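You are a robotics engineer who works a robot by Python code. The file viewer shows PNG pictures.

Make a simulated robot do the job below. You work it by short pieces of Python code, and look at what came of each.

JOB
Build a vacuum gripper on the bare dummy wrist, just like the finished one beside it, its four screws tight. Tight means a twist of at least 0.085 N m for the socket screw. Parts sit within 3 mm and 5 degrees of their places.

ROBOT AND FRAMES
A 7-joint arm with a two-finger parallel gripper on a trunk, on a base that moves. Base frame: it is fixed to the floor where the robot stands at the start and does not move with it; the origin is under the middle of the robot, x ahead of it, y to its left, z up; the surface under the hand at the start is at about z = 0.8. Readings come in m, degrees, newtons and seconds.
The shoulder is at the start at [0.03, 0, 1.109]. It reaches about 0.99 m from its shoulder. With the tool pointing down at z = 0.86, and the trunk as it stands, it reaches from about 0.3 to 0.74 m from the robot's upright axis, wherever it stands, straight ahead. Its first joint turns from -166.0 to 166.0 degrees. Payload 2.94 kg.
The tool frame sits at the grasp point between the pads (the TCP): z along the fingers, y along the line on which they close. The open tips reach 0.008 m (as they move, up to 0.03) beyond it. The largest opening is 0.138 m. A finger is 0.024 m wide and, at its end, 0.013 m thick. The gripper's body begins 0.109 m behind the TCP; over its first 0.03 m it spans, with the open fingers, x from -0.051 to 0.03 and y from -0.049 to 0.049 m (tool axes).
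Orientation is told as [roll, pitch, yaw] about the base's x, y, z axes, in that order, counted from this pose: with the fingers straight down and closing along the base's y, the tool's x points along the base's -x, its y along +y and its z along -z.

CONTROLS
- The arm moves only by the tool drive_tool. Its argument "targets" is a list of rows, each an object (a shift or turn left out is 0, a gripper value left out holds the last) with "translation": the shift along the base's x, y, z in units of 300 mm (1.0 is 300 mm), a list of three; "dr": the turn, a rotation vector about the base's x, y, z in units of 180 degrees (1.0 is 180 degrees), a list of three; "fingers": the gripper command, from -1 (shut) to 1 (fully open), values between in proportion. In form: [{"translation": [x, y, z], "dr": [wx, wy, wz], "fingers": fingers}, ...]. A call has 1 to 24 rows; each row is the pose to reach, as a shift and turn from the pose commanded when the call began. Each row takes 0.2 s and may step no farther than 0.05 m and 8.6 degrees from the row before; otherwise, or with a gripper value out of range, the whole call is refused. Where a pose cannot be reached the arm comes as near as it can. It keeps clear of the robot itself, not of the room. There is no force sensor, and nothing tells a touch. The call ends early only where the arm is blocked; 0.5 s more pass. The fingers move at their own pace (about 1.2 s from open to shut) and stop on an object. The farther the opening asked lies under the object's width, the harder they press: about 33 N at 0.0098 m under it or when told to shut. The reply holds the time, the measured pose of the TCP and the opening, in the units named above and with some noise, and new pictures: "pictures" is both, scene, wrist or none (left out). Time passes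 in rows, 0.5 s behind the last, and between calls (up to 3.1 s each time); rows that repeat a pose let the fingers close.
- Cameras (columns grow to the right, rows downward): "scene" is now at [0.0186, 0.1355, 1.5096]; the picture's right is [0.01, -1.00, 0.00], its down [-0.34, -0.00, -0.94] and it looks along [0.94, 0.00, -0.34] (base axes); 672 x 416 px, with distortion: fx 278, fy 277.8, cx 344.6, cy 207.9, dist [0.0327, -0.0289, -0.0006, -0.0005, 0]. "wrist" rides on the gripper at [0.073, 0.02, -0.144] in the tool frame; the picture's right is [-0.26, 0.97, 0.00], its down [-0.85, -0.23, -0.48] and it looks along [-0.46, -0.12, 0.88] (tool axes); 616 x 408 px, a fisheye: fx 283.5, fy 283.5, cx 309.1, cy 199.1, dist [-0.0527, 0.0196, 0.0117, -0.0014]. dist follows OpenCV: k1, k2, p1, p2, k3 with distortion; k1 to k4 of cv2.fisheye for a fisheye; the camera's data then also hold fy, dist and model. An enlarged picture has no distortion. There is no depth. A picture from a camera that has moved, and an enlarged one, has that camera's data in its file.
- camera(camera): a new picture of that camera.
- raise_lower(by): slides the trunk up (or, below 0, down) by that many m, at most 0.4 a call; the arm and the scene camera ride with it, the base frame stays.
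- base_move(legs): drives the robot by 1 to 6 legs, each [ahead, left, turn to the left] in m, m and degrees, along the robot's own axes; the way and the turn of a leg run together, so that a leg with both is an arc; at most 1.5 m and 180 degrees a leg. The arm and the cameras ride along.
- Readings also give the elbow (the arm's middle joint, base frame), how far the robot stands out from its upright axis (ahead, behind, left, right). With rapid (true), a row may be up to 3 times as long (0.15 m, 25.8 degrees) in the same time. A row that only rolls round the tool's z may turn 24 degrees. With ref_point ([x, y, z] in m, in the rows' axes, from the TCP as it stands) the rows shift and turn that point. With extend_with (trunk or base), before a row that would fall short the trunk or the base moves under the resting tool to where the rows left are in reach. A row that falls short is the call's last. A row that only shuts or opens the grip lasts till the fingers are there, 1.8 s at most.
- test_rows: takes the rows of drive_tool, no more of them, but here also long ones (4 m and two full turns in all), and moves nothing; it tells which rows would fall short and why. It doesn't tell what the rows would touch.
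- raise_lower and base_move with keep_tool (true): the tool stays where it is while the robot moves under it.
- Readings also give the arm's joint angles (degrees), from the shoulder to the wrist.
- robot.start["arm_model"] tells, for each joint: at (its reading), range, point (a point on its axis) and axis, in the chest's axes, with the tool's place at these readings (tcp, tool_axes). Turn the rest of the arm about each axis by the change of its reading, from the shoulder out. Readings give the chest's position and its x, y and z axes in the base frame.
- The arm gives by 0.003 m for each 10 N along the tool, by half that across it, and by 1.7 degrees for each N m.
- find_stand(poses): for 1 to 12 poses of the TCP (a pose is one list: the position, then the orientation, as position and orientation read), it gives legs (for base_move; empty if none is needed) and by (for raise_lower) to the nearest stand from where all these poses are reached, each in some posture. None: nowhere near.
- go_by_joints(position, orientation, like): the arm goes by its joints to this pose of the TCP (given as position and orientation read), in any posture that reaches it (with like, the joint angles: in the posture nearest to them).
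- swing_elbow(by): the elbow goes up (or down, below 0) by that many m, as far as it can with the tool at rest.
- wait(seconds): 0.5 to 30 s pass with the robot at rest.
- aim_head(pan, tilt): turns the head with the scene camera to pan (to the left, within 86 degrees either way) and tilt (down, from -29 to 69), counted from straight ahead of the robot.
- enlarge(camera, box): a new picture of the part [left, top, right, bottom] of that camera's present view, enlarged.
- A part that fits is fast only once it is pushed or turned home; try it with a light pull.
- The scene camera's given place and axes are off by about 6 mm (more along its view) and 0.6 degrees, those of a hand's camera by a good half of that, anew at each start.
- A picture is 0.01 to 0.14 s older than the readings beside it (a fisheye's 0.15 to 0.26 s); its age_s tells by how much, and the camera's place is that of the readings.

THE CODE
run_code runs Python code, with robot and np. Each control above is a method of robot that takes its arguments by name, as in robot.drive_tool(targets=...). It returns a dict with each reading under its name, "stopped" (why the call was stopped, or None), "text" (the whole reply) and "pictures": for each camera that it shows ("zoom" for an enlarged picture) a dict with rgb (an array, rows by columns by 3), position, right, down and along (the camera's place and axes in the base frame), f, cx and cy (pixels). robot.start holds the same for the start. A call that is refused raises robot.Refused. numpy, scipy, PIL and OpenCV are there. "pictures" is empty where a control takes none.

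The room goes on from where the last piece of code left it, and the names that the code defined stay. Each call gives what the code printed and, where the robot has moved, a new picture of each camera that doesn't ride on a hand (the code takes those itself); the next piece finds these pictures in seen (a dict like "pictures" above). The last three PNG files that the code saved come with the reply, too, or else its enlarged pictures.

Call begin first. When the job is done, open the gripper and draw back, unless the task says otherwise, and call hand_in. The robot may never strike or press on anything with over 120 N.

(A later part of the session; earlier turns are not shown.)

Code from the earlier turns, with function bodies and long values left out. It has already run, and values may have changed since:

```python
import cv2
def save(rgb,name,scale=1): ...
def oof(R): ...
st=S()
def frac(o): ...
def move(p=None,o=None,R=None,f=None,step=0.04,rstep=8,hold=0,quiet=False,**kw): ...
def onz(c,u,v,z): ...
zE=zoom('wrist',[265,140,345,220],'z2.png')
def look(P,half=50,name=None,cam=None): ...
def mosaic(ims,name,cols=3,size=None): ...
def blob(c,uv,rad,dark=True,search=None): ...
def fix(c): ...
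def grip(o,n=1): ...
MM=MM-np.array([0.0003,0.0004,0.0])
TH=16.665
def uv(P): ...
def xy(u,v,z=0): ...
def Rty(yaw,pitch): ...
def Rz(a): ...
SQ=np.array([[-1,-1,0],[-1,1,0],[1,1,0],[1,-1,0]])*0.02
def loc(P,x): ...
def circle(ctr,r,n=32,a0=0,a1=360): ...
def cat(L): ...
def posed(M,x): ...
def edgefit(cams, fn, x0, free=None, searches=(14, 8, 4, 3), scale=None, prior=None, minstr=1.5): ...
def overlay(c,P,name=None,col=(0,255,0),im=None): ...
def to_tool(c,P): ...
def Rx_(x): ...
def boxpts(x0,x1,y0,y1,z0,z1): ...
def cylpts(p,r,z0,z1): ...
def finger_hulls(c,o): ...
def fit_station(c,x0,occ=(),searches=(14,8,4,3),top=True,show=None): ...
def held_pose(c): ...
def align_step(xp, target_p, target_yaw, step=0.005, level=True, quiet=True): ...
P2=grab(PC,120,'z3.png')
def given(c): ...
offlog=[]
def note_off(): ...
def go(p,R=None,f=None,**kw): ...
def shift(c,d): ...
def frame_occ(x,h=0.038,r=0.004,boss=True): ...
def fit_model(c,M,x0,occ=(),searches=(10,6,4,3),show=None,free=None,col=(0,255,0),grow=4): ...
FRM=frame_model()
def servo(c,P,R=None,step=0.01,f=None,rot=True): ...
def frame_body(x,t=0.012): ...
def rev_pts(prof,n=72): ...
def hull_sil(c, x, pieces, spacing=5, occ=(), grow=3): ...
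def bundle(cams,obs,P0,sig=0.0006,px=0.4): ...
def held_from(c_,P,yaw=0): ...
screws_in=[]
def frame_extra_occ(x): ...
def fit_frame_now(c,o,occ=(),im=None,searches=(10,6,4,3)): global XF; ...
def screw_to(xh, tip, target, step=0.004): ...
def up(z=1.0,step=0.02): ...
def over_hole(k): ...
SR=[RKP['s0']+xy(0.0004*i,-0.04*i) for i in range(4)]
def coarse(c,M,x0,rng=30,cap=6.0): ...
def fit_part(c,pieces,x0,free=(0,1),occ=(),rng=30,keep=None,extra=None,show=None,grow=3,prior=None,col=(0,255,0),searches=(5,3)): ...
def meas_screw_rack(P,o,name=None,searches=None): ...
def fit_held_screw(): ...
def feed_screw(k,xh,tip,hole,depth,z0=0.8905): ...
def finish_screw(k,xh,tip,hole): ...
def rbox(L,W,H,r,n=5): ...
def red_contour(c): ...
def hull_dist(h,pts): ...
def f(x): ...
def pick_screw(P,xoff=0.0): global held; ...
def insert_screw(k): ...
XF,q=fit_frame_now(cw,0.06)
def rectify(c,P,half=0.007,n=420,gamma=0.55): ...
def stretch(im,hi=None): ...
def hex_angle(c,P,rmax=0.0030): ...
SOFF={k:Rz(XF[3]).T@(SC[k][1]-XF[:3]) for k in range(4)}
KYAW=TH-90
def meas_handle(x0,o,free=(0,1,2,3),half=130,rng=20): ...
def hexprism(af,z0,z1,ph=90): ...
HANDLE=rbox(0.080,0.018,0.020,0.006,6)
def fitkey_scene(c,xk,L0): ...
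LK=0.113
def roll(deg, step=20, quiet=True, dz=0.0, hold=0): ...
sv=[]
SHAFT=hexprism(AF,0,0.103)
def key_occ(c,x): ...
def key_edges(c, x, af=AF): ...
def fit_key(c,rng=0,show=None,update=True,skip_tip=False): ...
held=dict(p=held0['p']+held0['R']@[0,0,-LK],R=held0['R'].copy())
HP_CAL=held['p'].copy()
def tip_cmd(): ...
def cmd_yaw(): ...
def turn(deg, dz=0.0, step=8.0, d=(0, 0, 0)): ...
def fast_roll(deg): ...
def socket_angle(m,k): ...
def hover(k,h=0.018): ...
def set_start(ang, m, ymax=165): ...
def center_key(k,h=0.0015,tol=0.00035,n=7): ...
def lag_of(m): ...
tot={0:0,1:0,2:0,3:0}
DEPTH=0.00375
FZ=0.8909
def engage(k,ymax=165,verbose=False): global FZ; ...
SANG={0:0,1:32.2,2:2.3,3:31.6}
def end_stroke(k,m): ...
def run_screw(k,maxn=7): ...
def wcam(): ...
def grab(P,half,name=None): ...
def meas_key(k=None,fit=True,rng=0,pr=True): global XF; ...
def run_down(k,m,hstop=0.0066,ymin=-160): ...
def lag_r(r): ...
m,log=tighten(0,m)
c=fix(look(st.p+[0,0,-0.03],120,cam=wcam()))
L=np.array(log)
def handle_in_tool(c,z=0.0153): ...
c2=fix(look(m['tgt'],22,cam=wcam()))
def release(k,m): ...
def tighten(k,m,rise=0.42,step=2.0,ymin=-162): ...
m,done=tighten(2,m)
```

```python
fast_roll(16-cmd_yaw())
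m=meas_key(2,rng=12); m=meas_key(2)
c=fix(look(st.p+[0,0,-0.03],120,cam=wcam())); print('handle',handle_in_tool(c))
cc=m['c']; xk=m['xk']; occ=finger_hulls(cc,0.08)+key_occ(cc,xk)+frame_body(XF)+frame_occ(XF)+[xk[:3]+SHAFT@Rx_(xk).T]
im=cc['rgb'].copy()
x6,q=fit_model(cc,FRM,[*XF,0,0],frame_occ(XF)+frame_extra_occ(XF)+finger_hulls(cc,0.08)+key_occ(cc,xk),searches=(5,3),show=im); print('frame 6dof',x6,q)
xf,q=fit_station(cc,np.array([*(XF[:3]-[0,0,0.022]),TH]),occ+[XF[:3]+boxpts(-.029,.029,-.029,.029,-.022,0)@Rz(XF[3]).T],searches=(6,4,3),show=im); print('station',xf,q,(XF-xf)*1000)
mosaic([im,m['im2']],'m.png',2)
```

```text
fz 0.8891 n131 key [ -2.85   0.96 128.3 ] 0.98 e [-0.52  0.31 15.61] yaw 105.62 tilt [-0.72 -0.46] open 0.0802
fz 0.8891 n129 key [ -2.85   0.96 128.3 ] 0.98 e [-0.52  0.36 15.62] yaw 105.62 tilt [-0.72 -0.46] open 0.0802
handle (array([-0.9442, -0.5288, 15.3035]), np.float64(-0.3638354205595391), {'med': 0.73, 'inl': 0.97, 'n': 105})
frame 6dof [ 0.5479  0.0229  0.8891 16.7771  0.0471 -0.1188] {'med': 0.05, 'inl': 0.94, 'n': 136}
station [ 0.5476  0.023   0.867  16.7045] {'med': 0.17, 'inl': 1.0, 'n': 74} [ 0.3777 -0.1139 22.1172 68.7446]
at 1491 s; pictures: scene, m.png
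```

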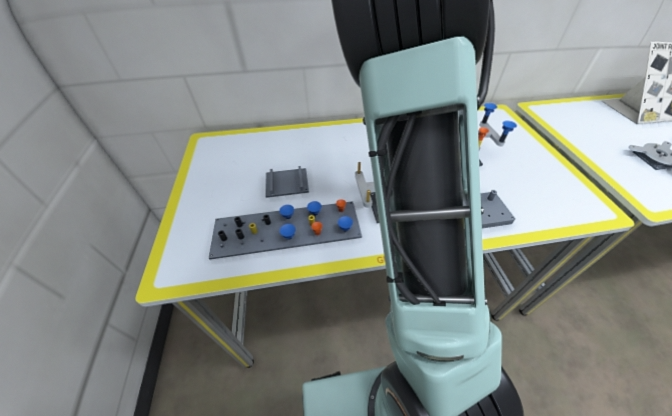

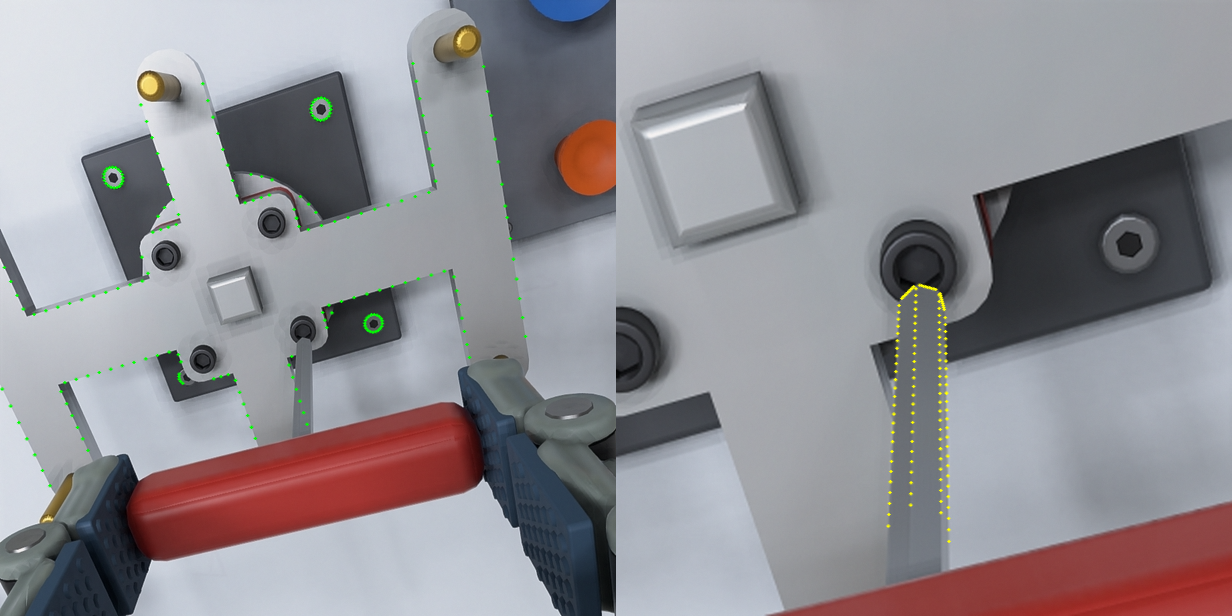

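```python
d=held['p']-MM; newp=MM+d*(0.1289-MM[2])/d[2]; HP_CAL=HP_CAL.copy(); held['p']=newp
SOFF[0][2]=SOFF[2][2]=0.0061
st.off=st.off+np.array([0,0,0.8909-m['fz']]); XF[2]=0.8909
def recentre(k):
    m=meas_key(k,pr=False); move(st.p+[0,0,max(0,0.022-m['e'][2])],step=0.008,quiet=True); move(st.p-[m['e'][0],m['e'][1],0],step=0.012,quiet=True)
    m=meas_key(k,pr=False); a=socket_angle(m,k); print('head off',a[2]*1000,a[3]); 
    if a[3]['inl']>0.7: SOFF[k][:2]+=(Rz(XF[3]).T@a[2])[:2]
for k in (1,3):
    recentre(k); m=engage(k); m,done=tighten(k,m); release(k,m)
    if not done: break
save(m['im'],'z1.png')
```

```text
head off [-0.5664  0.0578  0.    ] {'med': 0.2, 'inl': 0.98, 'n': 42}
  socket angle seen 30.3 (0.64) expected 29.2 head off [ 0.04 -0.15]
  entry 0 e [-0.07  0.18 -3.56] load mm 1.7
fz 0.8890 n114 key [ -3.02   0.9  128.9 ] None e [ 0.25  0.04 -3.88] yaw 37.83 tilt [-1.07 -0.79] open 0.0802
done True height 6.23 from 1726.3 to 1926.3 lag means [-0.15 -0.16 -0.09 -0.13 -0.15 -0.09 -0.    0.01 -0.05  0.01  0.17  0.24  0.34]
unloaded lag -0.47
screw 1 head height 6.28 turned 1926 key [ -3.023    0.8984 128.9   ]
head off [-0.5092  0.0524  0.    ] {'med': 0.28, 'inl': 0.93, 'n': 43}
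  socket angle seen 55.9 (0.52) expected 57.4 head off [-0.   -0.26]
  entry 0 e [-0.27  0.07 -3.63] load mm 1.5
fz 0.8887 n108 key [ -3.19   0.84 128.9 ] None e [-0.06 -0.07 -3.94] yaw 35.43 tilt [-1.23 -0.41] open 0.0802
done True height 6.36 from 1756.0 to 1926.0 lag means [-0.05 -0.08 -0.06 -0.1  -0.18 -0.08  0.02  0.14  0.2   0.25  0.31]
unloaded lag -0.07
screw 3 head height 6.20 turned 1926 key [ -3.1855   0.8427 128.9   ]
at 1623 s; pictures: scene, z1.png
```

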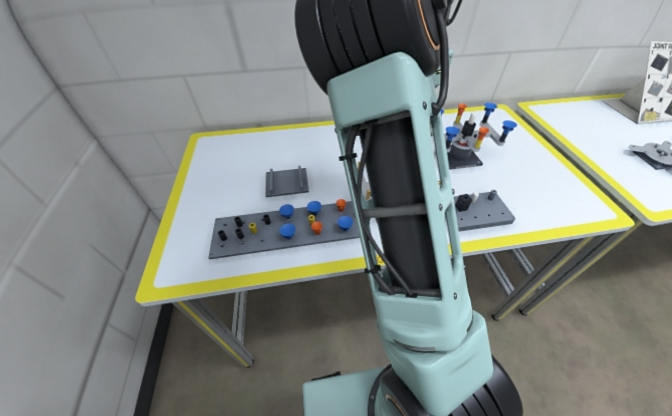

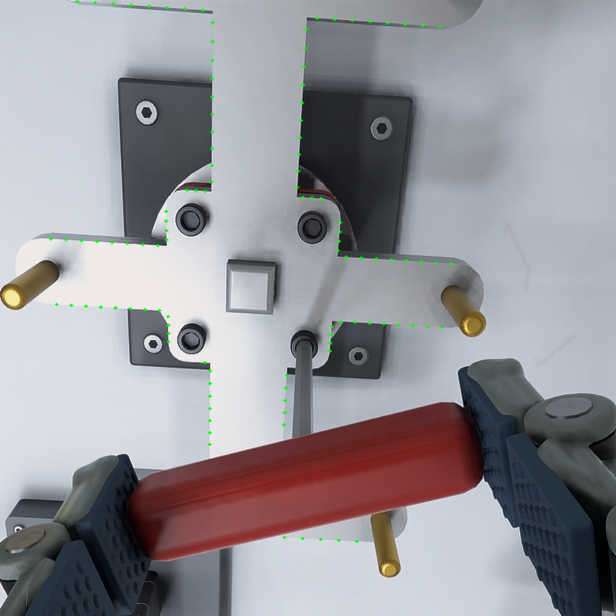

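```python
def check(k):
    recentre(k); m=engage(k,ymax=60); ls=[]
    for i in range(12):
        r=turn(-1.5); ls.append(round(lag_r(r),2))
    m=meas_key(k,fit=False,pr=False); print('screw',k,'lags',[float(x) for x in ls],'loaded mean %.2f'%np.mean(ls[-6:]))
    ang=(m['xk'][3]+30+6.5)%60; un=[]
    for i in range(4): un.append(round(lag_r(turn(1.5)),2))
    print('   backing off',[float(x) for x in un]); m=meas_key(k,fit=False,pr=False); end_stroke(k,m); SANG[k]=ang; return m
for k in (0,2,1,3): m=check(k)
save(m['im'],'z1.png')
```

```text
head off [-0.5815  0.0534  0.    ] {'med': 0.25, 'inl': 0.9, 'n': 49}
  socket angle seen 41.1 (0.64) expected 32.1 head off [-0.04  0.04]
  entry 0 e [ 0.28  0.02 -3.55] load mm 1.1
screw 0 lags [-0.05, -0.05, -0.05, -0.05, -0.05, -0.05, 0.05, 0.05, 0.15, 0.55, 0.35, 0.75] loaded mean 0.32
   backing off [-0.05, -0.35, -0.25, 0.05]
screw 0 head height 6.36 turned 1929 key [ -3.3802   0.806  128.9   ]
head off [-0.5684 -0.0115  0.    ] {'med': 0.24, 'inl': 0.98, 'n': 43}
  socket angle seen 8.2 (0.69) expected 1.1 head off [0.05 0.03]
  entry 0 e [ 0.18  0.16 -3.59] load mm 1.8
screw 2 lags [-0.09, -0.09, -0.19, -0.09, 0.11, -0.09, 0.01, 0.31, 0.11, 0.31, 0.21, 0.51] loaded mean 0.24
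   backing off [-0.39, -0.39, -0.49, -0.39]
screw 2 head height 6.26 turned 1906 key [ -3.4482   0.8001 128.9   ]
head off [0.0086 0.0112 0.    ] {'med': 0.25, 'inl': 0.93, 'n': 42}
  socket angle seen 22.1 (0.69) expected 14.3 head off [-0.02 -0.07]
  entry 0 e [ 0.38  0.09 -3.66] load mm 1.4
screw 1 lags [-0.14, -0.14, -0.34, -0.04, -0.04, -0.04, -0.14, 0.06, 0.26, 0.16, 0.26, 0.36] loaded mean 0.16
   backing off [-0.54, -0.14, -0.34, -0.34]
screw 1 head height 6.27 turned 1926 key [ -3.4678   0.7703 128.9   ]
head off [-0.0615 -0.0152  0.    ] {'med': 0.25, 'inl': 0.98, 'n': 47}
  socket angle seen 20.7 (0.69) expected 11.9 head off [-0.02 -0.02]
  entry 0 e [ 0.01 -0.05 -3.65] load mm 1.4
screw 3 lags [-0.16, -0.06, -0.06, -0.06, -0.16, -0.06, -0.06, -0.16, -0.06, 0.44, 0.24, 0.44] loaded mean 0.14
   backing off [-0.26, -0.16, -0.26, -0.46]
screw 3 head height 6.26 turned 1926 key [ -3.4334   0.7525 128.9   ]
at 1733 s; pictures: scene, z1.png
```

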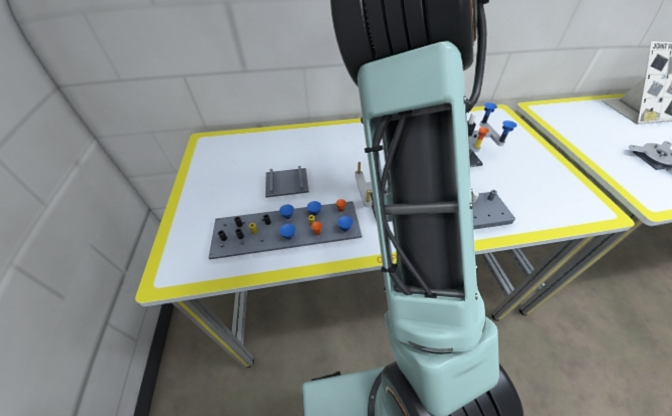

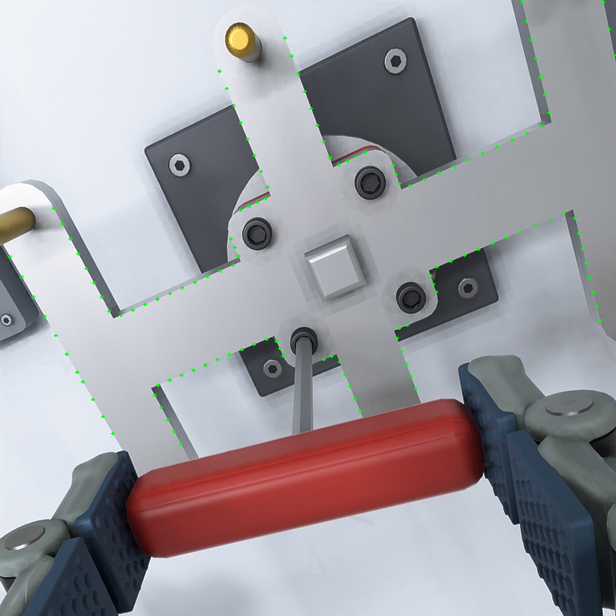

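```python
move(st.p+[0,0,0.07],step=0.015,quiet=True); offlog.clear(); note_off()
HO=np.array([0.5890,-0.2577,0.8455])
go(xy(0.49,-0.28,1.13),Rty(KYAW,0),step=0.025)
go(HO+[0,0,0.1289+0.13],step=0.025)
go(HO+[0,0,0.1289+0.03]-st.off,step=0.015); print(st.off)
c=fix(grab(HO,28)); im=c['rgb'].copy(); xk,q=fit_key(c,8,im); print(xk,q,held['p'])
HM=lambda y,c: cat([circle([y[0],y[1],HO[2]],y[2],30),circle([y[0],y[1],HO[2]],y[3],40)])
M0=HM([0,0,0.0035,0.0078],c); M0=(M0[0]-[0,0,HO[2]],M0[1]); x=coarse(c,M0,[*HO,0],25)
y,q=edgefit(c,HM,[x[0],x[1],0.0035,0.0078],scale=[.001]*4,searches=(5,3),minstr=0.8); print(y,q); overlay(c,HM(y,c)[0],im=im); save(im,'z1.png')
```

```text
t 1737.9 pos [0.5486, -0.1265, 1.1355] ori [-0.1, 0.1, -73.5] open 0.0802 J [-6.0, 33.7, -63.1, 66.3, 29.9, 96.1, 41.0] stopped None
t 1739.9 pos [0.5905, -0.2571, 1.108] ori [-0.1, 0.1, -73.4] open 0.0802 J [21.3, 47.7, -56.0, 42.4, 38.9, 102.7, 33.9] stopped None
t 1742.3 pos [0.5897, -0.2584, 1.005] ori [-0.2, 0.1, -73.4] open 0.0802 J [14.1, 48.7, -56.4, 62.3, 38.8, 86.5, 28.4] stopped None
[0.0002 0.0005 0.004 ]
[ 0.5907 -0.2606  0.8756 16.5266 -1.1427 -0.4179] {'med': 0.12, 'inl': 0.95} [-0.0035  0.0007  0.1289]
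[ 0.589  -0.258   0.0034  0.0078] {'med': 0.49, 'inl': 0.67}
at 1743 s; pictures: scene, z1.png
```

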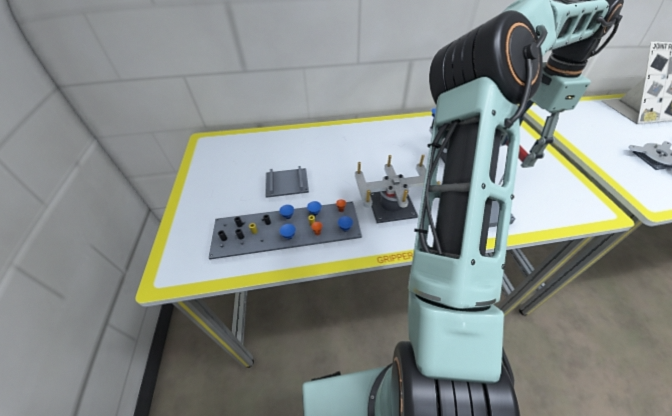

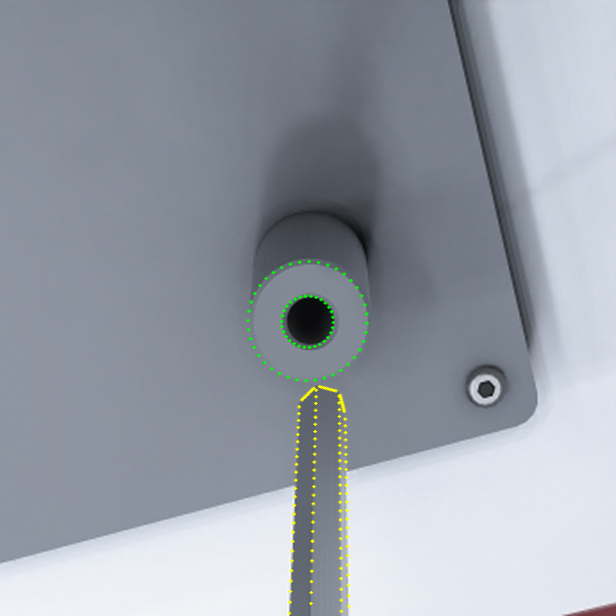

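```python
HO[:2]=y[:2]
HOM=cat([circle([0,0,0],0.0034,30),circle([0,0,0],0.0079,40)])
def meas_holder():
    c=fix(grab(HO,28)); im=c['rgb'].copy(); xk=held_pose(c)
    if xk[2]>HO[2]: xk,q=fit_key(c,0,im)
    x,q=fit_model(c,HOM,[*HO,0],[xk[:3]+SHAFT@Rx_(xk).T],free=(0,1),searches=(8,4,3),show=im); HO[:2]=x[:2]
    print('tip-holder',np.round((xk[:3]-HO)*1000,2),'tilt',xk[4:],q,'z lag %.1f'%((st.last['position'][2]-st.p[2]-st.off[2])*1000)); return xk,im
align_step(xk,HO+[0,0,0.008],TH,step=0.006)
for i in range(6):
    xk,im=meas_holder(); e=xk[:3]-HO
    if np.linalg.norm(e[:2])<0.0005 and e[2]<0.004: break
    move(st.p-e*[0.8,0.8,1]+[0,0,0.003],step=0.004,quiet=True)
for dz in (0.004,0.004,0.008,0.008,0.008,0.008,0.003,0.002):
    move(st.p-[0,0,dz],step=0.002,quiet=True); xk,im=meas_holder()
    if st.last['position'][2]-st.p[2]-st.off[2]>0.0025: print('resistance'); break
print(xk[2]+LK); save(im,'z1.png')
```

```text
tip-holder [0.25 0.63 8.  ] tilt [ 0.0495 -0.0308] {'med': 0.79, 'inl': 0.72, 'n': 53} z lag 0.3
tip-holder [0.15 0.27 3.  ] tilt [-0.0245 -0.0675] {'med': 0.56, 'inl': 0.75, 'n': 51} z lag -1.9
tip-holder [ 0.26  0.22 -1.  ] tilt [ 0.0787 -0.0117] {'med': 0.52, 'inl': 0.75, 'n': 40} z lag -1.0
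tip-holder [ 0.31  0.22 -5.  ] tilt [ 0.1636 -0.194 ] {'med': 0.51, 'inl': 0.72, 'n': 40} z lag -0.9
tip-holder [  0.41   0.43 -13.  ] tilt [ 0.1724 -0.0124] {'med': 0.83, 'inl': 0.62, 'n': 39} z lag -0.8
tip-holder [  0.04   0.4  -21.  ] tilt [-0.0545 -0.2003] {'med': 0.76, 'inl': 0.68, 'n': 38} z lag 1.1
tip-holder [  0.2    0.83 -29.  ] tilt [ 0.1259 -0.2133] {'med': 1.0, 'inl': 0.59, 'n': 34} z lag -0.9
tip-holder [  0.23   0.73 -37.  ] tilt [-0.0193 -0.0647] {'med': 0.9, 'inl': 0.56, 'n': 34} z lag 0.1
tip-holder [  0.45   1.06 -40.  ] tilt [ 0.096  -0.4689] {'med': 0.5, 'inl': 0.65, 'n': 37} z lag -0.4
tip-holder [  0.48   0.84 -42.  ] tilt [ 0.0047 -0.2884] {'med': 0.54, 'inl': 0.56, 'n': 36} z lag 0.1
0.916500216314816
at 1757 s; pictures: scene, z1.png
```

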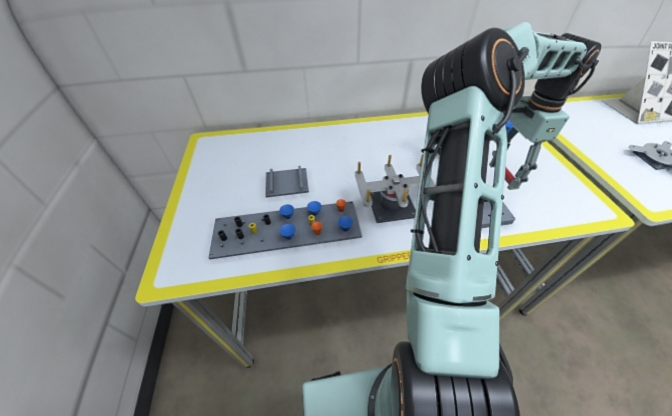

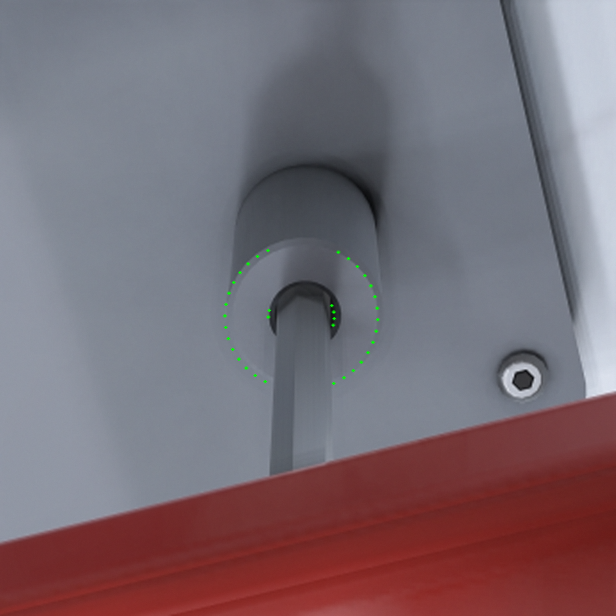

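```python
move(st.p-[0,0,0.002],step=0.002,quiet=True)
grip(0.084); grip(0.10)
move(st.p+[0,0,0.09],step=0.012,quiet=True); offlog.clear(); note_off()
BK=np.array([0.5425,-0.1701,0.8613]); SI=np.array([0.570,-0.2056,0.8534]); bv=[]
for dy in (-90,-10,60):
    go((BK+SI)/2+[0,0,0.135],Rty(TH+dy,0),f=frac(0.07),step=0.03)
    bv.append(fix(grab((BK+SI)/2-[0,0,0.01],55)))
mosaic(bv,'m.png',3)
```

```text
opening 0.0834
opening 0.0996
t 1763.8 pos [0.5558, -0.1872, 0.9958] ori [0.0, 0.4, -73.4] open 0.0695 J [-0.5, 41.1, -60.0, 80.1, 35.5, 79.1, 30.3] stopped None
t 1767.2 pos [0.5568, -0.1887, 0.997] ori [0.0, 0.1, 6.6] open 0.0695 J [8.2, 34.3, -42.5, 80.0, 23.1, 74.8, -41.7] stopped None
t 1770.3 pos [0.5551, -0.1877, 0.997] ori [0.1, 0.3, 76.5] open 0.0695 J [16.8, 30.7, -27.9, 80.3, 14.2, 72.6, -105.5] stopped None
at 1771 s; pictures: scene, m.png
```

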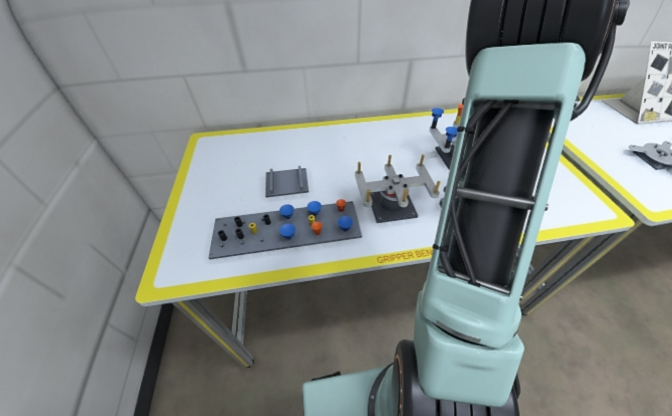

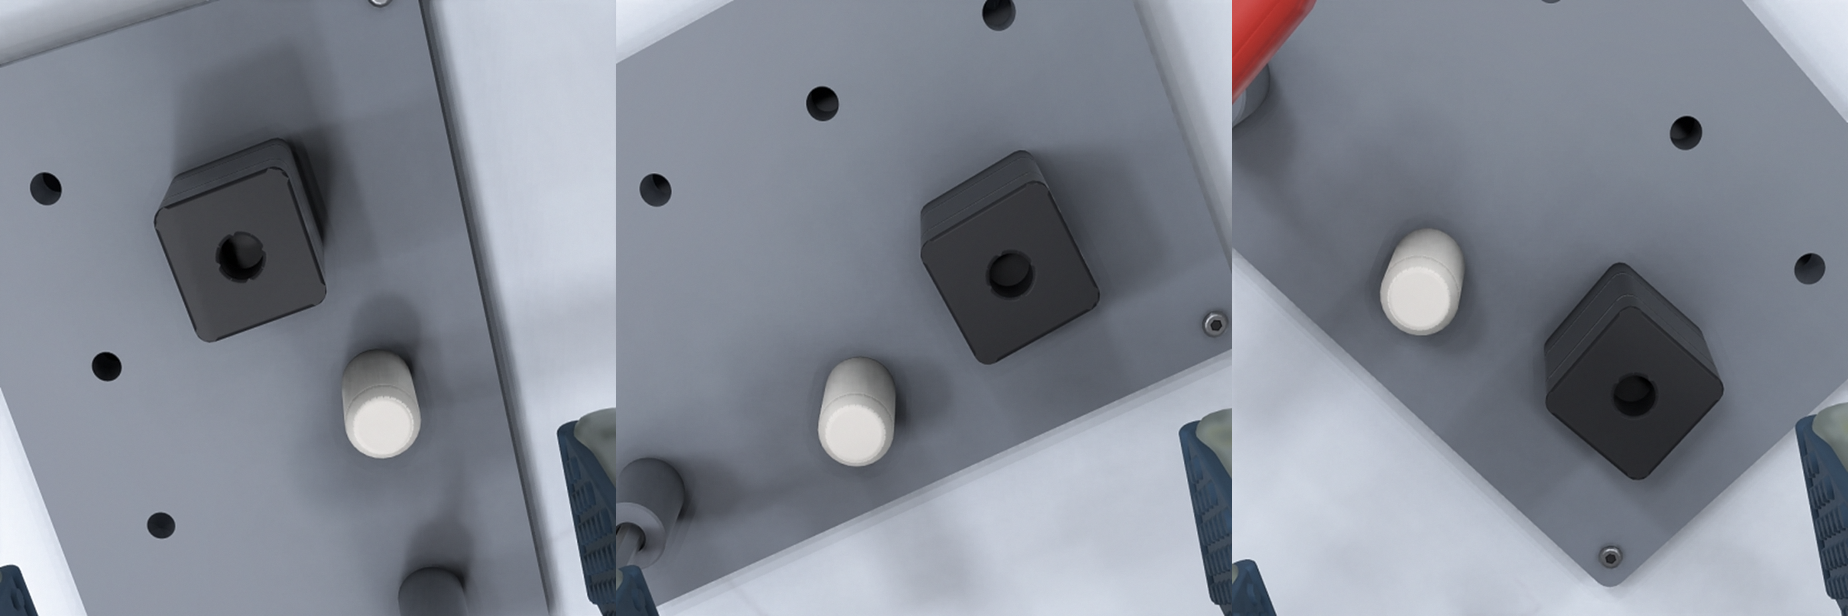

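```python
def rprism(a,b,r,z0,z1,n=7):
    t=np.linspace(0,np.pi/2,n); Q=[]
    for sx in(1,-1):
        for sy in (1,-1):
            for z in (z0,z1): Q.append(np.stack([sx*(a/2-r+r*np.cos(t)),sy*(b/2-r+r*np.sin(t)),np.full(n,z)],1))
    return np.concatenate(Q)
def dark_contour(c,seed,thr,inv=False):
    g=cv2.GaussianBlur(c['rgb'].astype(np.float32).mean(2),(0,0),0.8); m=((g<thr) if not inv else (g>thr)).astype(np.uint8)
    m=cv2.morphologyEx(m,cv2.MORPH_CLOSE,np.ones((3,3)))
    cs,_=cv2.findContours(m,cv2.RETR_EXTERNAL,cv2.CHAIN_APPROX_NONE)
    return [x for x in cs if cv2.pointPolygonTest(x,tuple(map(float,seed)),False)>0][0][:,0].astype(float)
hs=[[(46,188),(106,366),(161,525)],[(998-616,13),(822-616,103),(655-616,189)],[(1809-1232,269),(1686-1232,132),None]]
ob=[]
for i,c in enumerate(bv):
    for j,h in enumerate(hs[i]):
        if h is None: continue
        b=blob(c,np.array(h,float),15.5,search=4); ob.append((i,'h%d'%j,b[0] if b is not None else np.array(h,float)))
for i,(a,b) in enumerate([((240,256),(383,426)),((1010-616,273),(856-616,432)),((1635-1232,395),(1419-1232,298))]):
    ob+=[(i,'bk',np.array(a,float)),(i,'si',np.array(b,float))]
P0={'h%d'%j:SR[j]-[0,0,0.0165] for j in range(3)}; P0.update(bk=BK,si=SI)
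Q,ee,rms=bundle(bv,ob,P0,px=0.7); print(rms,ee*1000)
for k_ in Q: print(k_,Q[k_],uv(Q[k_]))
bvs=[shift(c,e) for c,e in zip(bv,ee)]
xB=np.array([*Q['bk'],TH])
for c,pts_ in [(bvs[0],[(218,188),(306,235),(265,324),(175,275)]),(bvs[1],[(976-616,213),(1070-616,238),(1045-616,333),(951-616,305)]),(bvs[2],[(1585-1232,346),(1680-1232,343),(1682-1232,441),(1590-1232,443)])]:
    print([np.round(loc(onz(c,*p,xB[2]),xB)[:2],1) for p in pts_])
# the pattern's block, from the earlier enlargement
gE=given(zE); Pt=np.array([0.8047,-0.2032,0.93])
for zz in (0.93,0.935):
    q=[onz(gE,*p,zz) for p in [(215,541),(303,486),(374,540)]]; print(np.linalg.norm(q[1]-q[0]),np.linalg.norm(q[2]-q[1]),uv(q[1]-q[0]),uv(q[2]-q[1]))
save(cv2.resize(stretch(P2['rgb'][290:440,220:370],110),None,fx=4,fy=4,interpolation=cv2.INTER_CUBIC),'z1.png')
```

```text
0.2692027713869983 [[ 0.7884 -0.0663 -0.3755]
 [-0.2616 -0.3166  0.1714]
 [-0.4283  0.3917  0.191 ]]
h0 [ 0.5008 -0.1648  0.8201] [ 0.4325 -0.3015  0.8201]
h1 [ 0.5122 -0.2029  0.8199] [ 0.4325 -0.3413  0.8199]
h2 [ 0.5236 -0.2412  0.8197] [ 0.4325 -0.3812  0.8197]
bk [ 0.5436 -0.1698  0.8592] [ 0.472  -0.3185  0.8592]
si [ 0.5731 -0.2054  0.8503] [ 0.4901 -0.3611  0.8503]
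[array([-0.4, 12.9]), array([13.2,  0.4]), array([  1.1, -13.7]), array([-12.9,  -0.1])]
[array([-13. ,  -1.4]), array([-1.2, 12.8]), array([13.5,  1.5]), array([  0.6, -12.8])]
[array([  0.1, -14.1]), array([-13.4,  -1.3]), array([-0.1, 13.8]), array([13.3,  0.8])]
0.027058391814486923 0.030595200971642318 [-0.0062  0.0263  0.    ] [0.0306 0.0002 0.    ]
0.026481671270069552 0.029943097140716236 [-0.0061  0.0258  0.    ] [0.0299 0.0001 0.    ]
at 1771 s; pictures: z1.png
```

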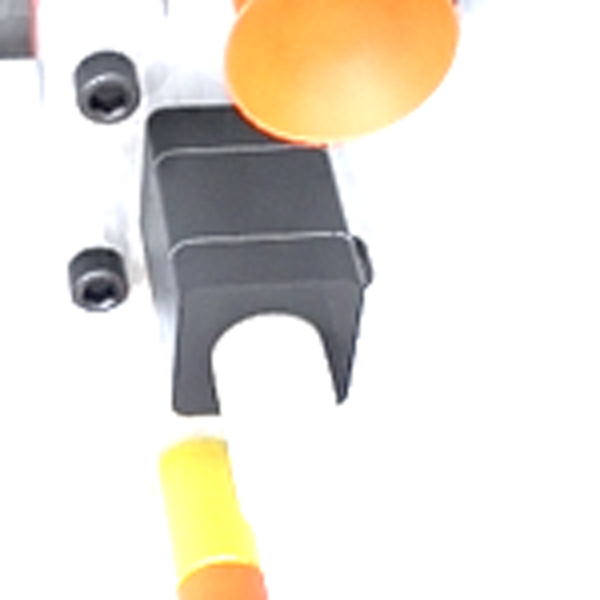

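```python
def fit_shape(cams,mk,x0,par0,free_pose=(0,1,3),searches=(6,4,3),extra=None,occ=None):
    # mk(par)->list of convex clouds with a fixed point order
    x=np.array(x0,float); par=np.array(par0,float)
    for rep in range(2):
        Ms={}
        for c in cams:
            base=mk(par); M0=hull_sil(c,x,base,occ=occ(c) if occ else ())
            allp=np.concatenate(base); Js=[]
            # displacement of each outline point with each size: from the nearest cloud points
            idx=np.argmin(np.linalg.norm(M0[0][:,None]-allp[None],axis=2),1)
            for j in range(len(par)):
                p2=par.copy(); p2[j]+=1e-4; Js.append((np.concatenate(mk(p2))-allp)[idx]/1e-4)
            Ms[id(c)]=(M0,np.stack(Js,-1))
        p0=par.copy()
        def fn(y,c):
            M0,J=Ms[id(c)]; M=(M0[0]+J@(y[4:]-p0),M0[1])
            if extra: M=cat([M,extra(y[4:])])
            return posed(M,y[:4])
        y,q=edgefit(cams,fn,[*x,*par],free=list(free_pose)+list(range(4,4+len(par))),scale=[.001]*3+[1]+[.001]*len(par),searches=searches,minstr=1.0)
        x,par=y[:4],y[4:]
    return x,par,q,[overlay(c,fn(y,c)[0]) for c in cams]
xB,pB,q,i1=fit_shape(bvs,lambda p:[rprism(p[0],p[1],p[2],-p[3],0)],xB,[0.0265,0.0265,0.003,0.039,0.0048],free_pose=(0,1,2,3),extra=lambda p:circle([0,0,0],p[4],24)); print(xB,pB*1000,q)
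xS,pS,q,i2=fit_shape(bvs,lambda p:[rev_pts([(p[0],-p[1]),(p[0],-p[2]),(p[0]-p[2],0)])],[*Q['si'],0],[0.0075,0.030,0.0015],free_pose=(0,1,2)); print(xS,pS*1000,q)
mosaic(i1+i2,'m.png',3)
```

```text
[ 0.5438 -0.1699  0.8598 20.8853] [26.7497 26.7914  2.9724 39.9711  4.1843] {'med': 0.23, 'inl': 0.97}
[ 0.5732 -0.2054  0.8506  0.    ] [ 7.924  28.6166  2.6377] {'med': 0.27, 'inl': 0.94}
at 1771 s; pictures: m.png
```

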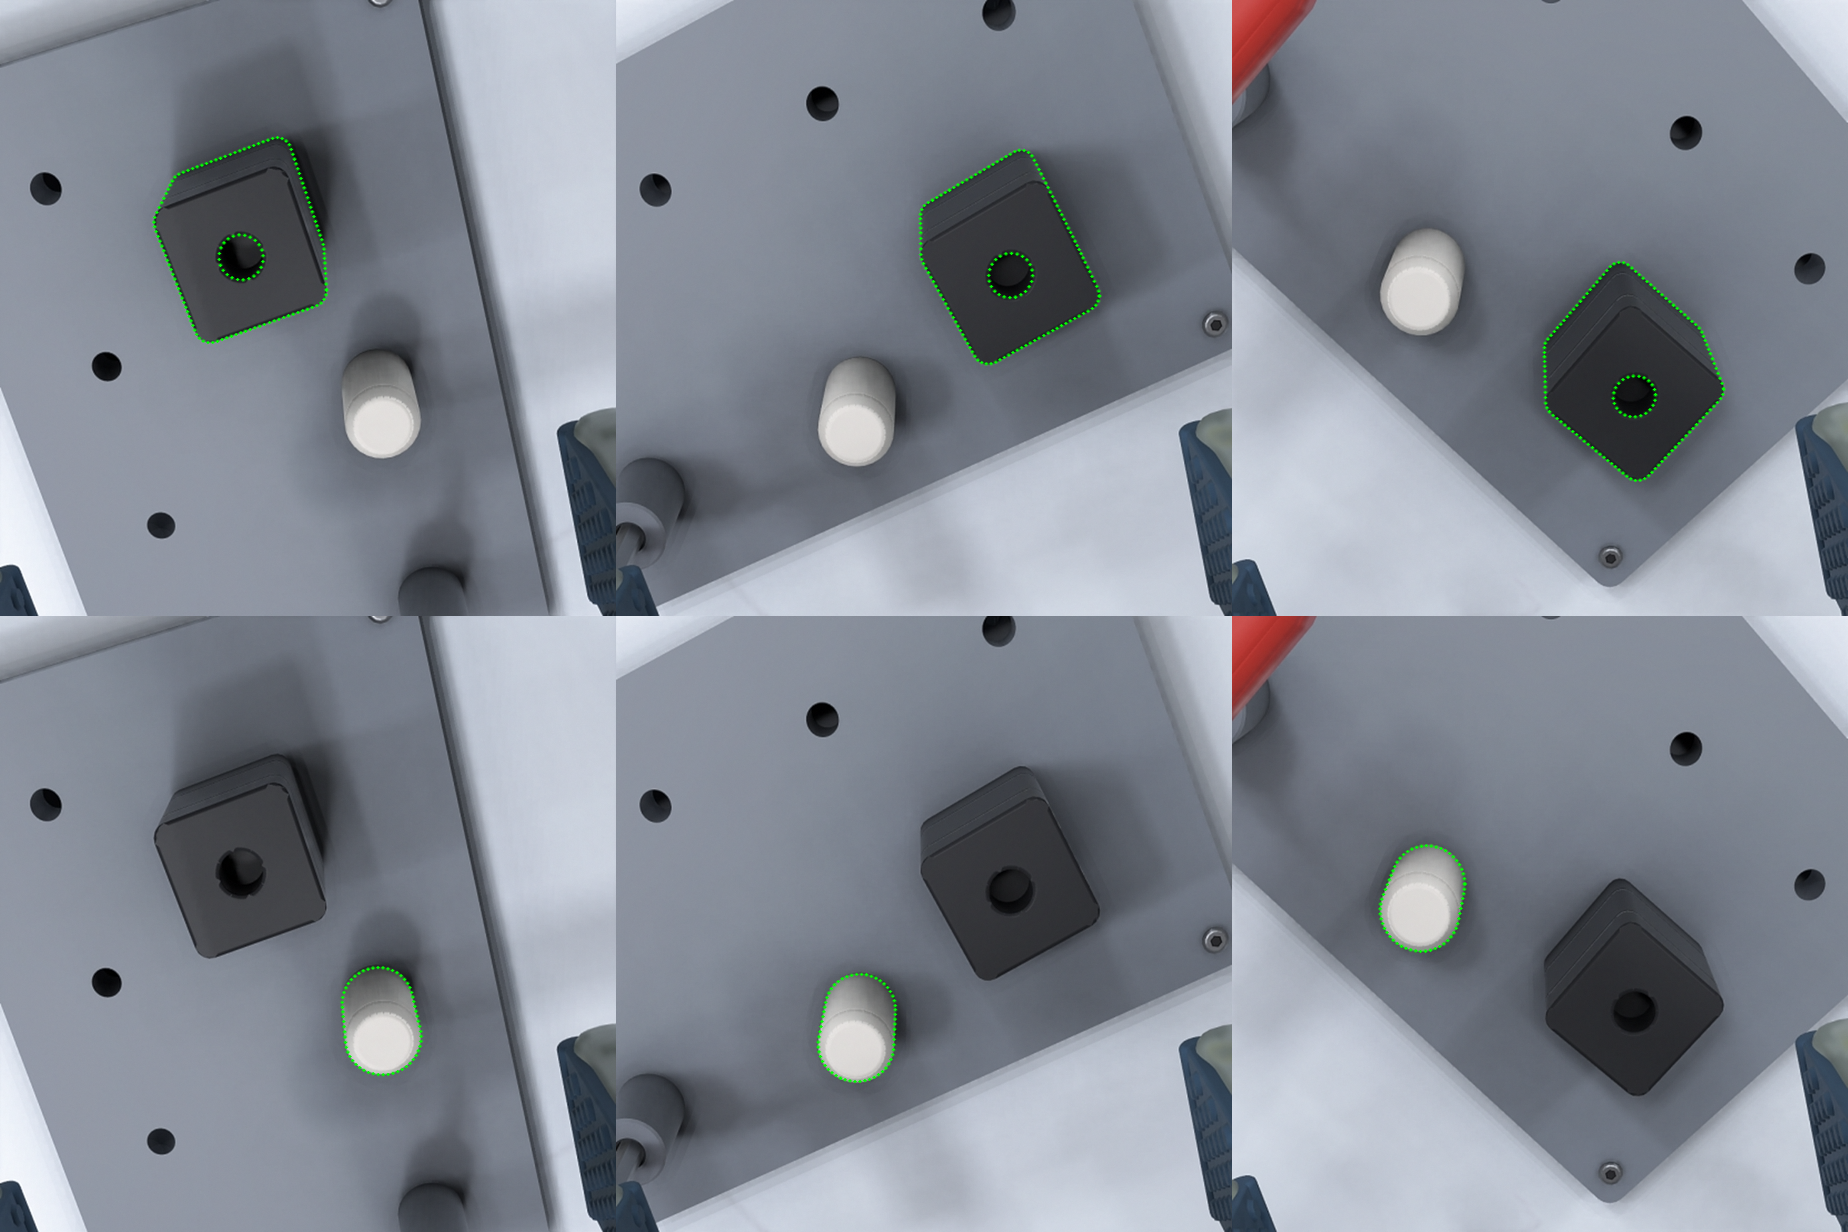

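```python
BLOCK=rprism(0.0268,0.0268,0.003,-0.040,0); BLX=circle([0,0,0],0.0042,30)
def meas_part(pieces,x0,o,half=60,free=(0,1),extra=None,rng=25,occ=(),minq=0.6,label='part',grow=3,prior=None,keep=None,searches=(5,3)):
    c=fix(grab(np.array(x0[:3])-[0,0,0.008],half)); im=c['rgb'].copy()
    x,q=fit_part(c,pieces,x0,free=free,occ=finger_hulls(c,o)+list(occ),rng=rng,extra=extra,show=im,grow=grow,prior=prior,keep=keep,searches=searches)
    print(label,x,q,'in tool',np.round(to_tool(c,x[:3])*1000,2))
    if q['inl']<minq: save(im,'bad.png'); raise RuntimeError('poor fit')
    return c,x,im
go(xB[:3]+[0,0,0.13],Rty(xB[3]-90,0),f=frac(0.042))
go(xB[:3]+[0,0,0.045]-st.off,step=0.015)
c,xB,im=meas_part([BLOCK],xB,0.042,free=(0,1,3),extra=BLX)
servo(c,xB[:3]+[0,0,0.0115],Rty(xB[3]-90,0),step=0.006)
for i in range(4):
    c,xB,im=meas_part([BLOCK],xB,0.042,free=(0,1,3),extra=BLX,rng=12); t=to_tool(c,xB[:3])
    if abs(t[0])<0.001 and abs(t[1]+0.0002)<0.0005: break
    servo(c,xB[:3]+[0,0,0.0115])
grip(0.031); grip(0.015)
c,xB,im2=meas_part([BLOCK],xB,0.0265,free=(0,1,3),extra=BLX,rng=8,grow=1)
held=held_from(c,xB[:3],xB[3])
move(st.p+[0,0,0.02],step=0.003,quiet=True)
c,x,im3=meas_part([BLOCK],[*(xB[:3]+[0,0,0.02]),xB[3]],0.0265,free=(0,1,3),extra=BLX,rng=8,grow=1)
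mosaic([im,im2,im3],'m.png',3)
```

```text
t 1775.6 pos [0.543, -0.1707, 0.9942] ori [0.2, 0.1, -69.0] open 0.0417 J [-4.2, 37.9, -60.0, 85.1, 33.5, 76.2, 27.3] stopped None
t 1777.7 pos [0.5417, -0.1695, 0.9037] ori [0.2, 0.1, -69.0] open 0.0417 J [-3.1, 43.4, -56.1, 92.5, 39.0, 65.5, 23.2] stopped None
part [ 0.5436 -0.1701  0.8598 20.8775] {'med': 0.24, 'inl': 0.94, 'n': 192} in tool [-0.46 -0.05 44.81]
part [ 0.5431 -0.1703  0.8598 20.9702] {'med': 0.25, 'inl': 0.95, 'n': 226} in tool [-0.1  -0.55 11.5 ]
opening 0.0304
opening 0.0269
part [ 0.5436 -0.1702  0.8598 20.3521] {'med': 0.2, 'inl': 0.93, 'n': 123} in tool [-0.22 -0.02 11.5 ]
part [ 0.5436 -0.1703  0.8798 20.6387] {'med': 0.32, 'inl': 0.76, 'n': 124} in tool [-0.21 -0.04 11.5 ]
at 1785 s; pictures: scene, m.png
```

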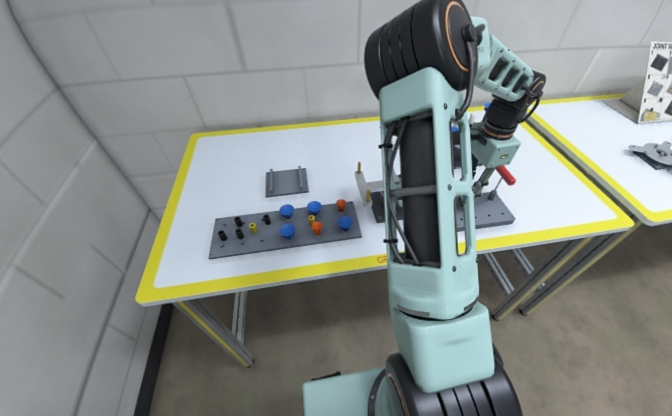

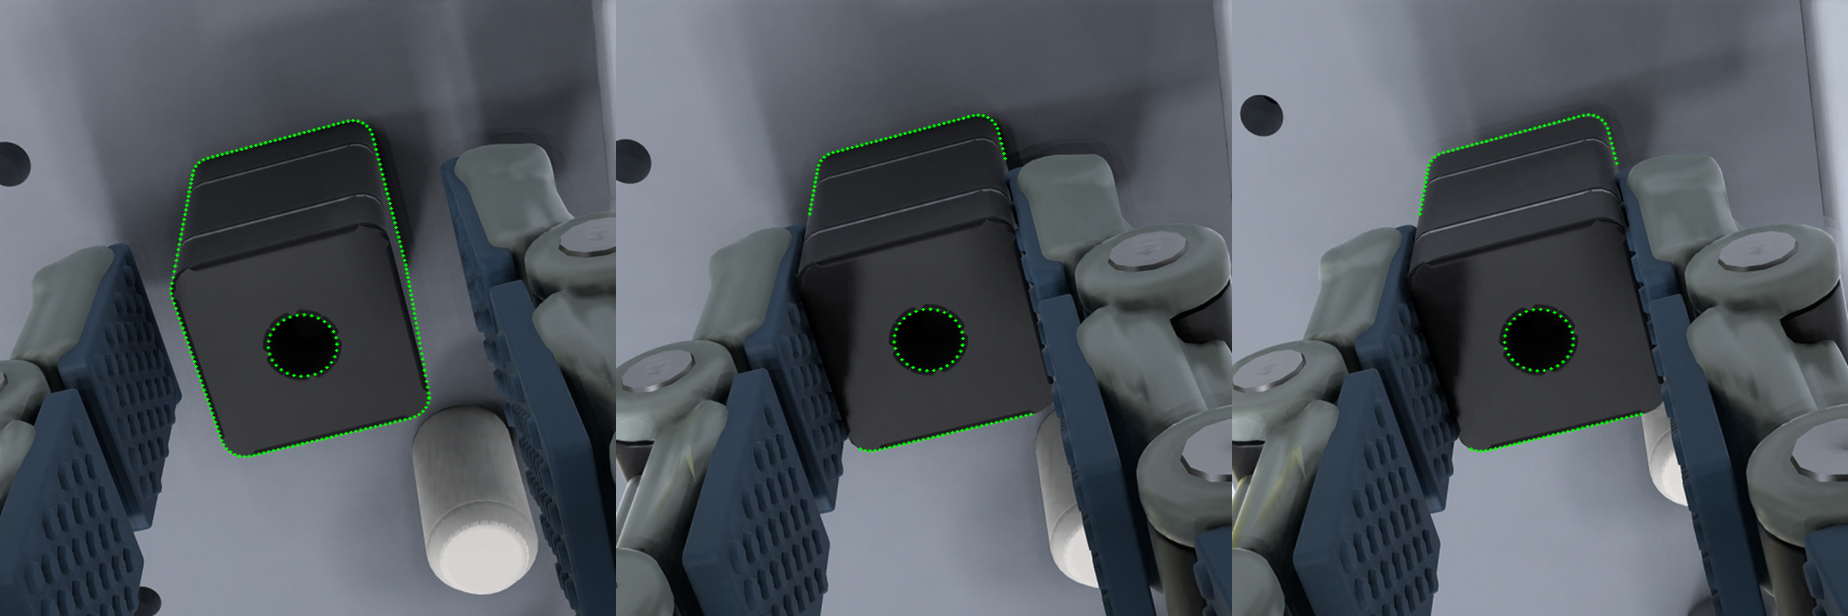

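```python
def frame_extra_occ(x):
    return [x[:3]+cylpts(SQ[i],0.005,0,0.0065)@Rx_(x).T for i in screws_in]+[x[:3]+p@Rx_(x).T for p in placed]
placed=[]
def meas_place(pieces,o,tloc,ref,half=110,pr=True,refit=None):
    # tloc: target point in the frame's axes; ref: point of the held part that should get there
    global XF
    xh0=st.p+st.off+st.R@held['p']
    c=fix(grab(xh0+[0,0,ref[2]]*np.array([0,0,0.7]),half)); xh=held_pose(c); im=c['rgb'].copy()
    W=[xh[:3]+p@Rx_(xh).T for p in pieces]
    x,q=fit_frame_now(c,o,W,im,searches=(9,6,4,3))
    if q['inl']<0.65: save(im,'bad.png'); raise RuntimeError('poor frame fit %s'%q)
    overlay(c,posed(hull_sil(c,xh,pieces,occ=finger_hulls(c,o)),xh)[0],im=im,col=(255,255,0))
    tgt=x[:3]+Rz(x[3])@np.array(tloc); e=xh[:3]+Rx_(xh)@np.array(ref)-tgt
    if pr: print('fz %.4f n%d'%(x[2],q['n']),'e',np.round(e*1000,2),'dyaw %.2f'%((xh[3]-x[3]+45)%90-45),'tilt',np.round(xh[4:],2),'open',st.last['opening'])
    return dict(xh=xh,e=e,tgt=tgt,im=im,c=c,fz=x[2],xf=x)
def center_place(mf,h,tol=0.0005,n=6,aim=np.zeros(2)):
    m=mf(); fzs=[m['fz']]
    for i in range(n):
        e=m['e']-[aim[0],aim[1],0]
        if np.linalg.norm(e[:2])<tol and abs(e[2]-h)<0.0012: break
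        dz=h-e[2]; dz=0 if abs(dz)<0.0008 else dz; g=1.0 if np.linalg.norm(e[:2])>0.001 else 0.6
        move(st.p+[-e[0]*g,-e[1]*g,dz],step=0.005,quiet=True); m=mf(); fzs.append(m['fz'])
    return m,np.mean(fzs)
def press(mf,m,fz0,maxload=0.006,step=0.002,n=30,goal=0.0004,extra=0.002):
    # feed down; stop when seated under load, or when the load limit is reached
    for i in range(n):
        e=m['e']; load=fz0-m['fz']
        if load>maxload or (e[2]<goal and load>extra): break
        dz=step if (e[2]>0.004 and load<0.001) else min(step,0.0015)
        g=0.4 if load<0.001 else 0.0
        move(st.p+[-e[0]*g,-e[1]*g,-dz],step=0.0015,quiet=True); m=mf()
    print('press end: e',np.round(m['e']*1000,2),'load mm %.1f'%((fz0-m['fz'])*1000)); return m
move([st.p[0],st.p[1],1.03],step=0.02,quiet=True); note_off(); XF[2]=0.8905
go(XF[:3]+[0,0,0.14],Rty(XF[3]-90,0),step=0.025)
go(XF[:3]+[0,0,0.0515+0.03]-st.off,step=0.012)
mf=lambda: meas_place([BLOCK],0.027,[0,0,0],[0,0,-0.04])
m=mf(); align_step(m['xh'],m['tgt']+[0,0,0.04+0.016],m['xf'][3])
m,fz0=center_place(mf,0.013); save(m['im'],'z1.png')
```

```text
t 1790.4 pos [0.5487, 0.0213, 1.0342] ori [0.1, 0.5, -73.5] open 0.0269 J [-29.4, 34.4, -64.6, 85.2, 31.5, 80.3, 53.4] stopped None
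t 1792.5 pos [0.548, 0.0221, 0.9724] ori [0.1, 0.5, -73.5] open 0.0269 J [-28.6, 37.0, -61.5, 91.7, 34.2, 72.1, 51.1] stopped None
fz 0.8901 n89 e [-0.17 -0.05 30.46] dyaw -0.18 tilt [0.18 0.15] open 0.0269
fz 0.8904 n83 e [-0.16  0.   15.66] dyaw -0.19 tilt [-0.25  0.24] open 0.0269
fz 0.8900 n84 e [-0.08 -0.03 13.4 ] dyaw -0.18 tilt [-0.25  0.14] open 0.0269
at 1795 s; pictures: scene, z1.png
```

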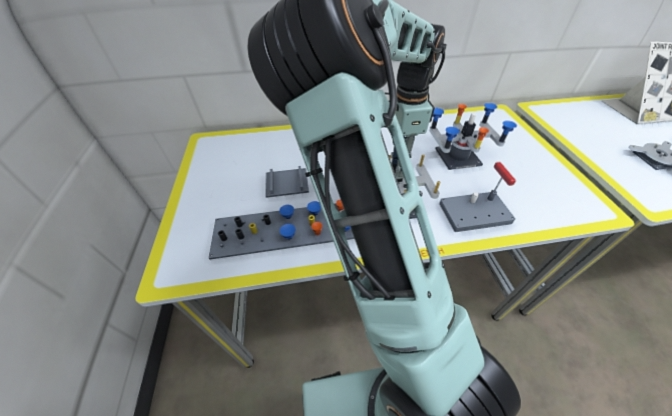

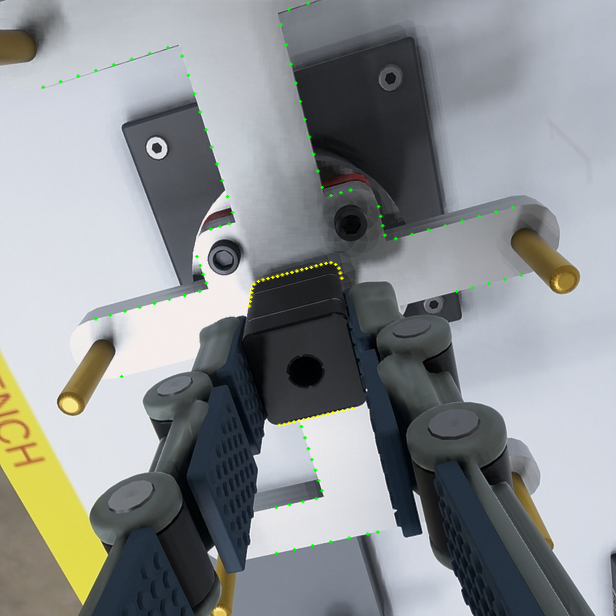

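```python
m=press(mf,m,fz0,maxload=0.007); save(m['im'],'z1.png')
```

```text
fz 0.8899 n84 e [-0.06  0.03 11.51] dyaw -0.17 tilt [-0.29  0.06] open 0.0269
fz 0.8906 n84 e [0.1  0.09 8.86] dyaw -0.19 tilt [-0.3   0.15] open 0.0269
fz 0.8906 n85 e [ 0.18 -0.09  6.85] dyaw -0.19 tilt [-0.25  0.18] open 0.0269
fz 0.8902 n85 e [ 0.01 -0.15  5.25] dyaw -0.18 tilt [-0.17  0.12] open 0.0269
fz 0.8901 n86 e [ 0.   -0.17  3.29] dyaw -0.20 tilt [-0.34  0.16] open 0.0269
fz 0.8907 n85 e [ 0.05 -0.11  1.2 ] dyaw -0.21 tilt [-0.21  0.24] open 0.0269
fz 0.8897 n86 e [0.11 0.06 0.74] dyaw -0.19 tilt [-0.1   0.06] open 0.0269
fz 0.8882 n85 e [0.1  0.04 0.72] dyaw -0.17 tilt [-0.13  0.06] open 0.0269
fz 0.8867 n85 e [0.1  0.03 0.7 ] dyaw -0.19 tilt [-0.11  0.12] open 0.0269
fz 0.8852 n85 e [0.09 0.03 0.72] dyaw -0.17 tilt [-0.13  0.07] open 0.0269
fz 0.8837 n85 e [0.09 0.03 0.71] dyaw -0.16 tilt [-0.14  0.06] open 0.0269
fz 0.8822 n85 e [0.08 0.04 0.69] dyaw -0.16 tilt [-0.14  0.06] open 0.0269
press end: e [0.08 0.04 0.69] load mm 8.0
at 1808 s; pictures: scene, z1.png
```

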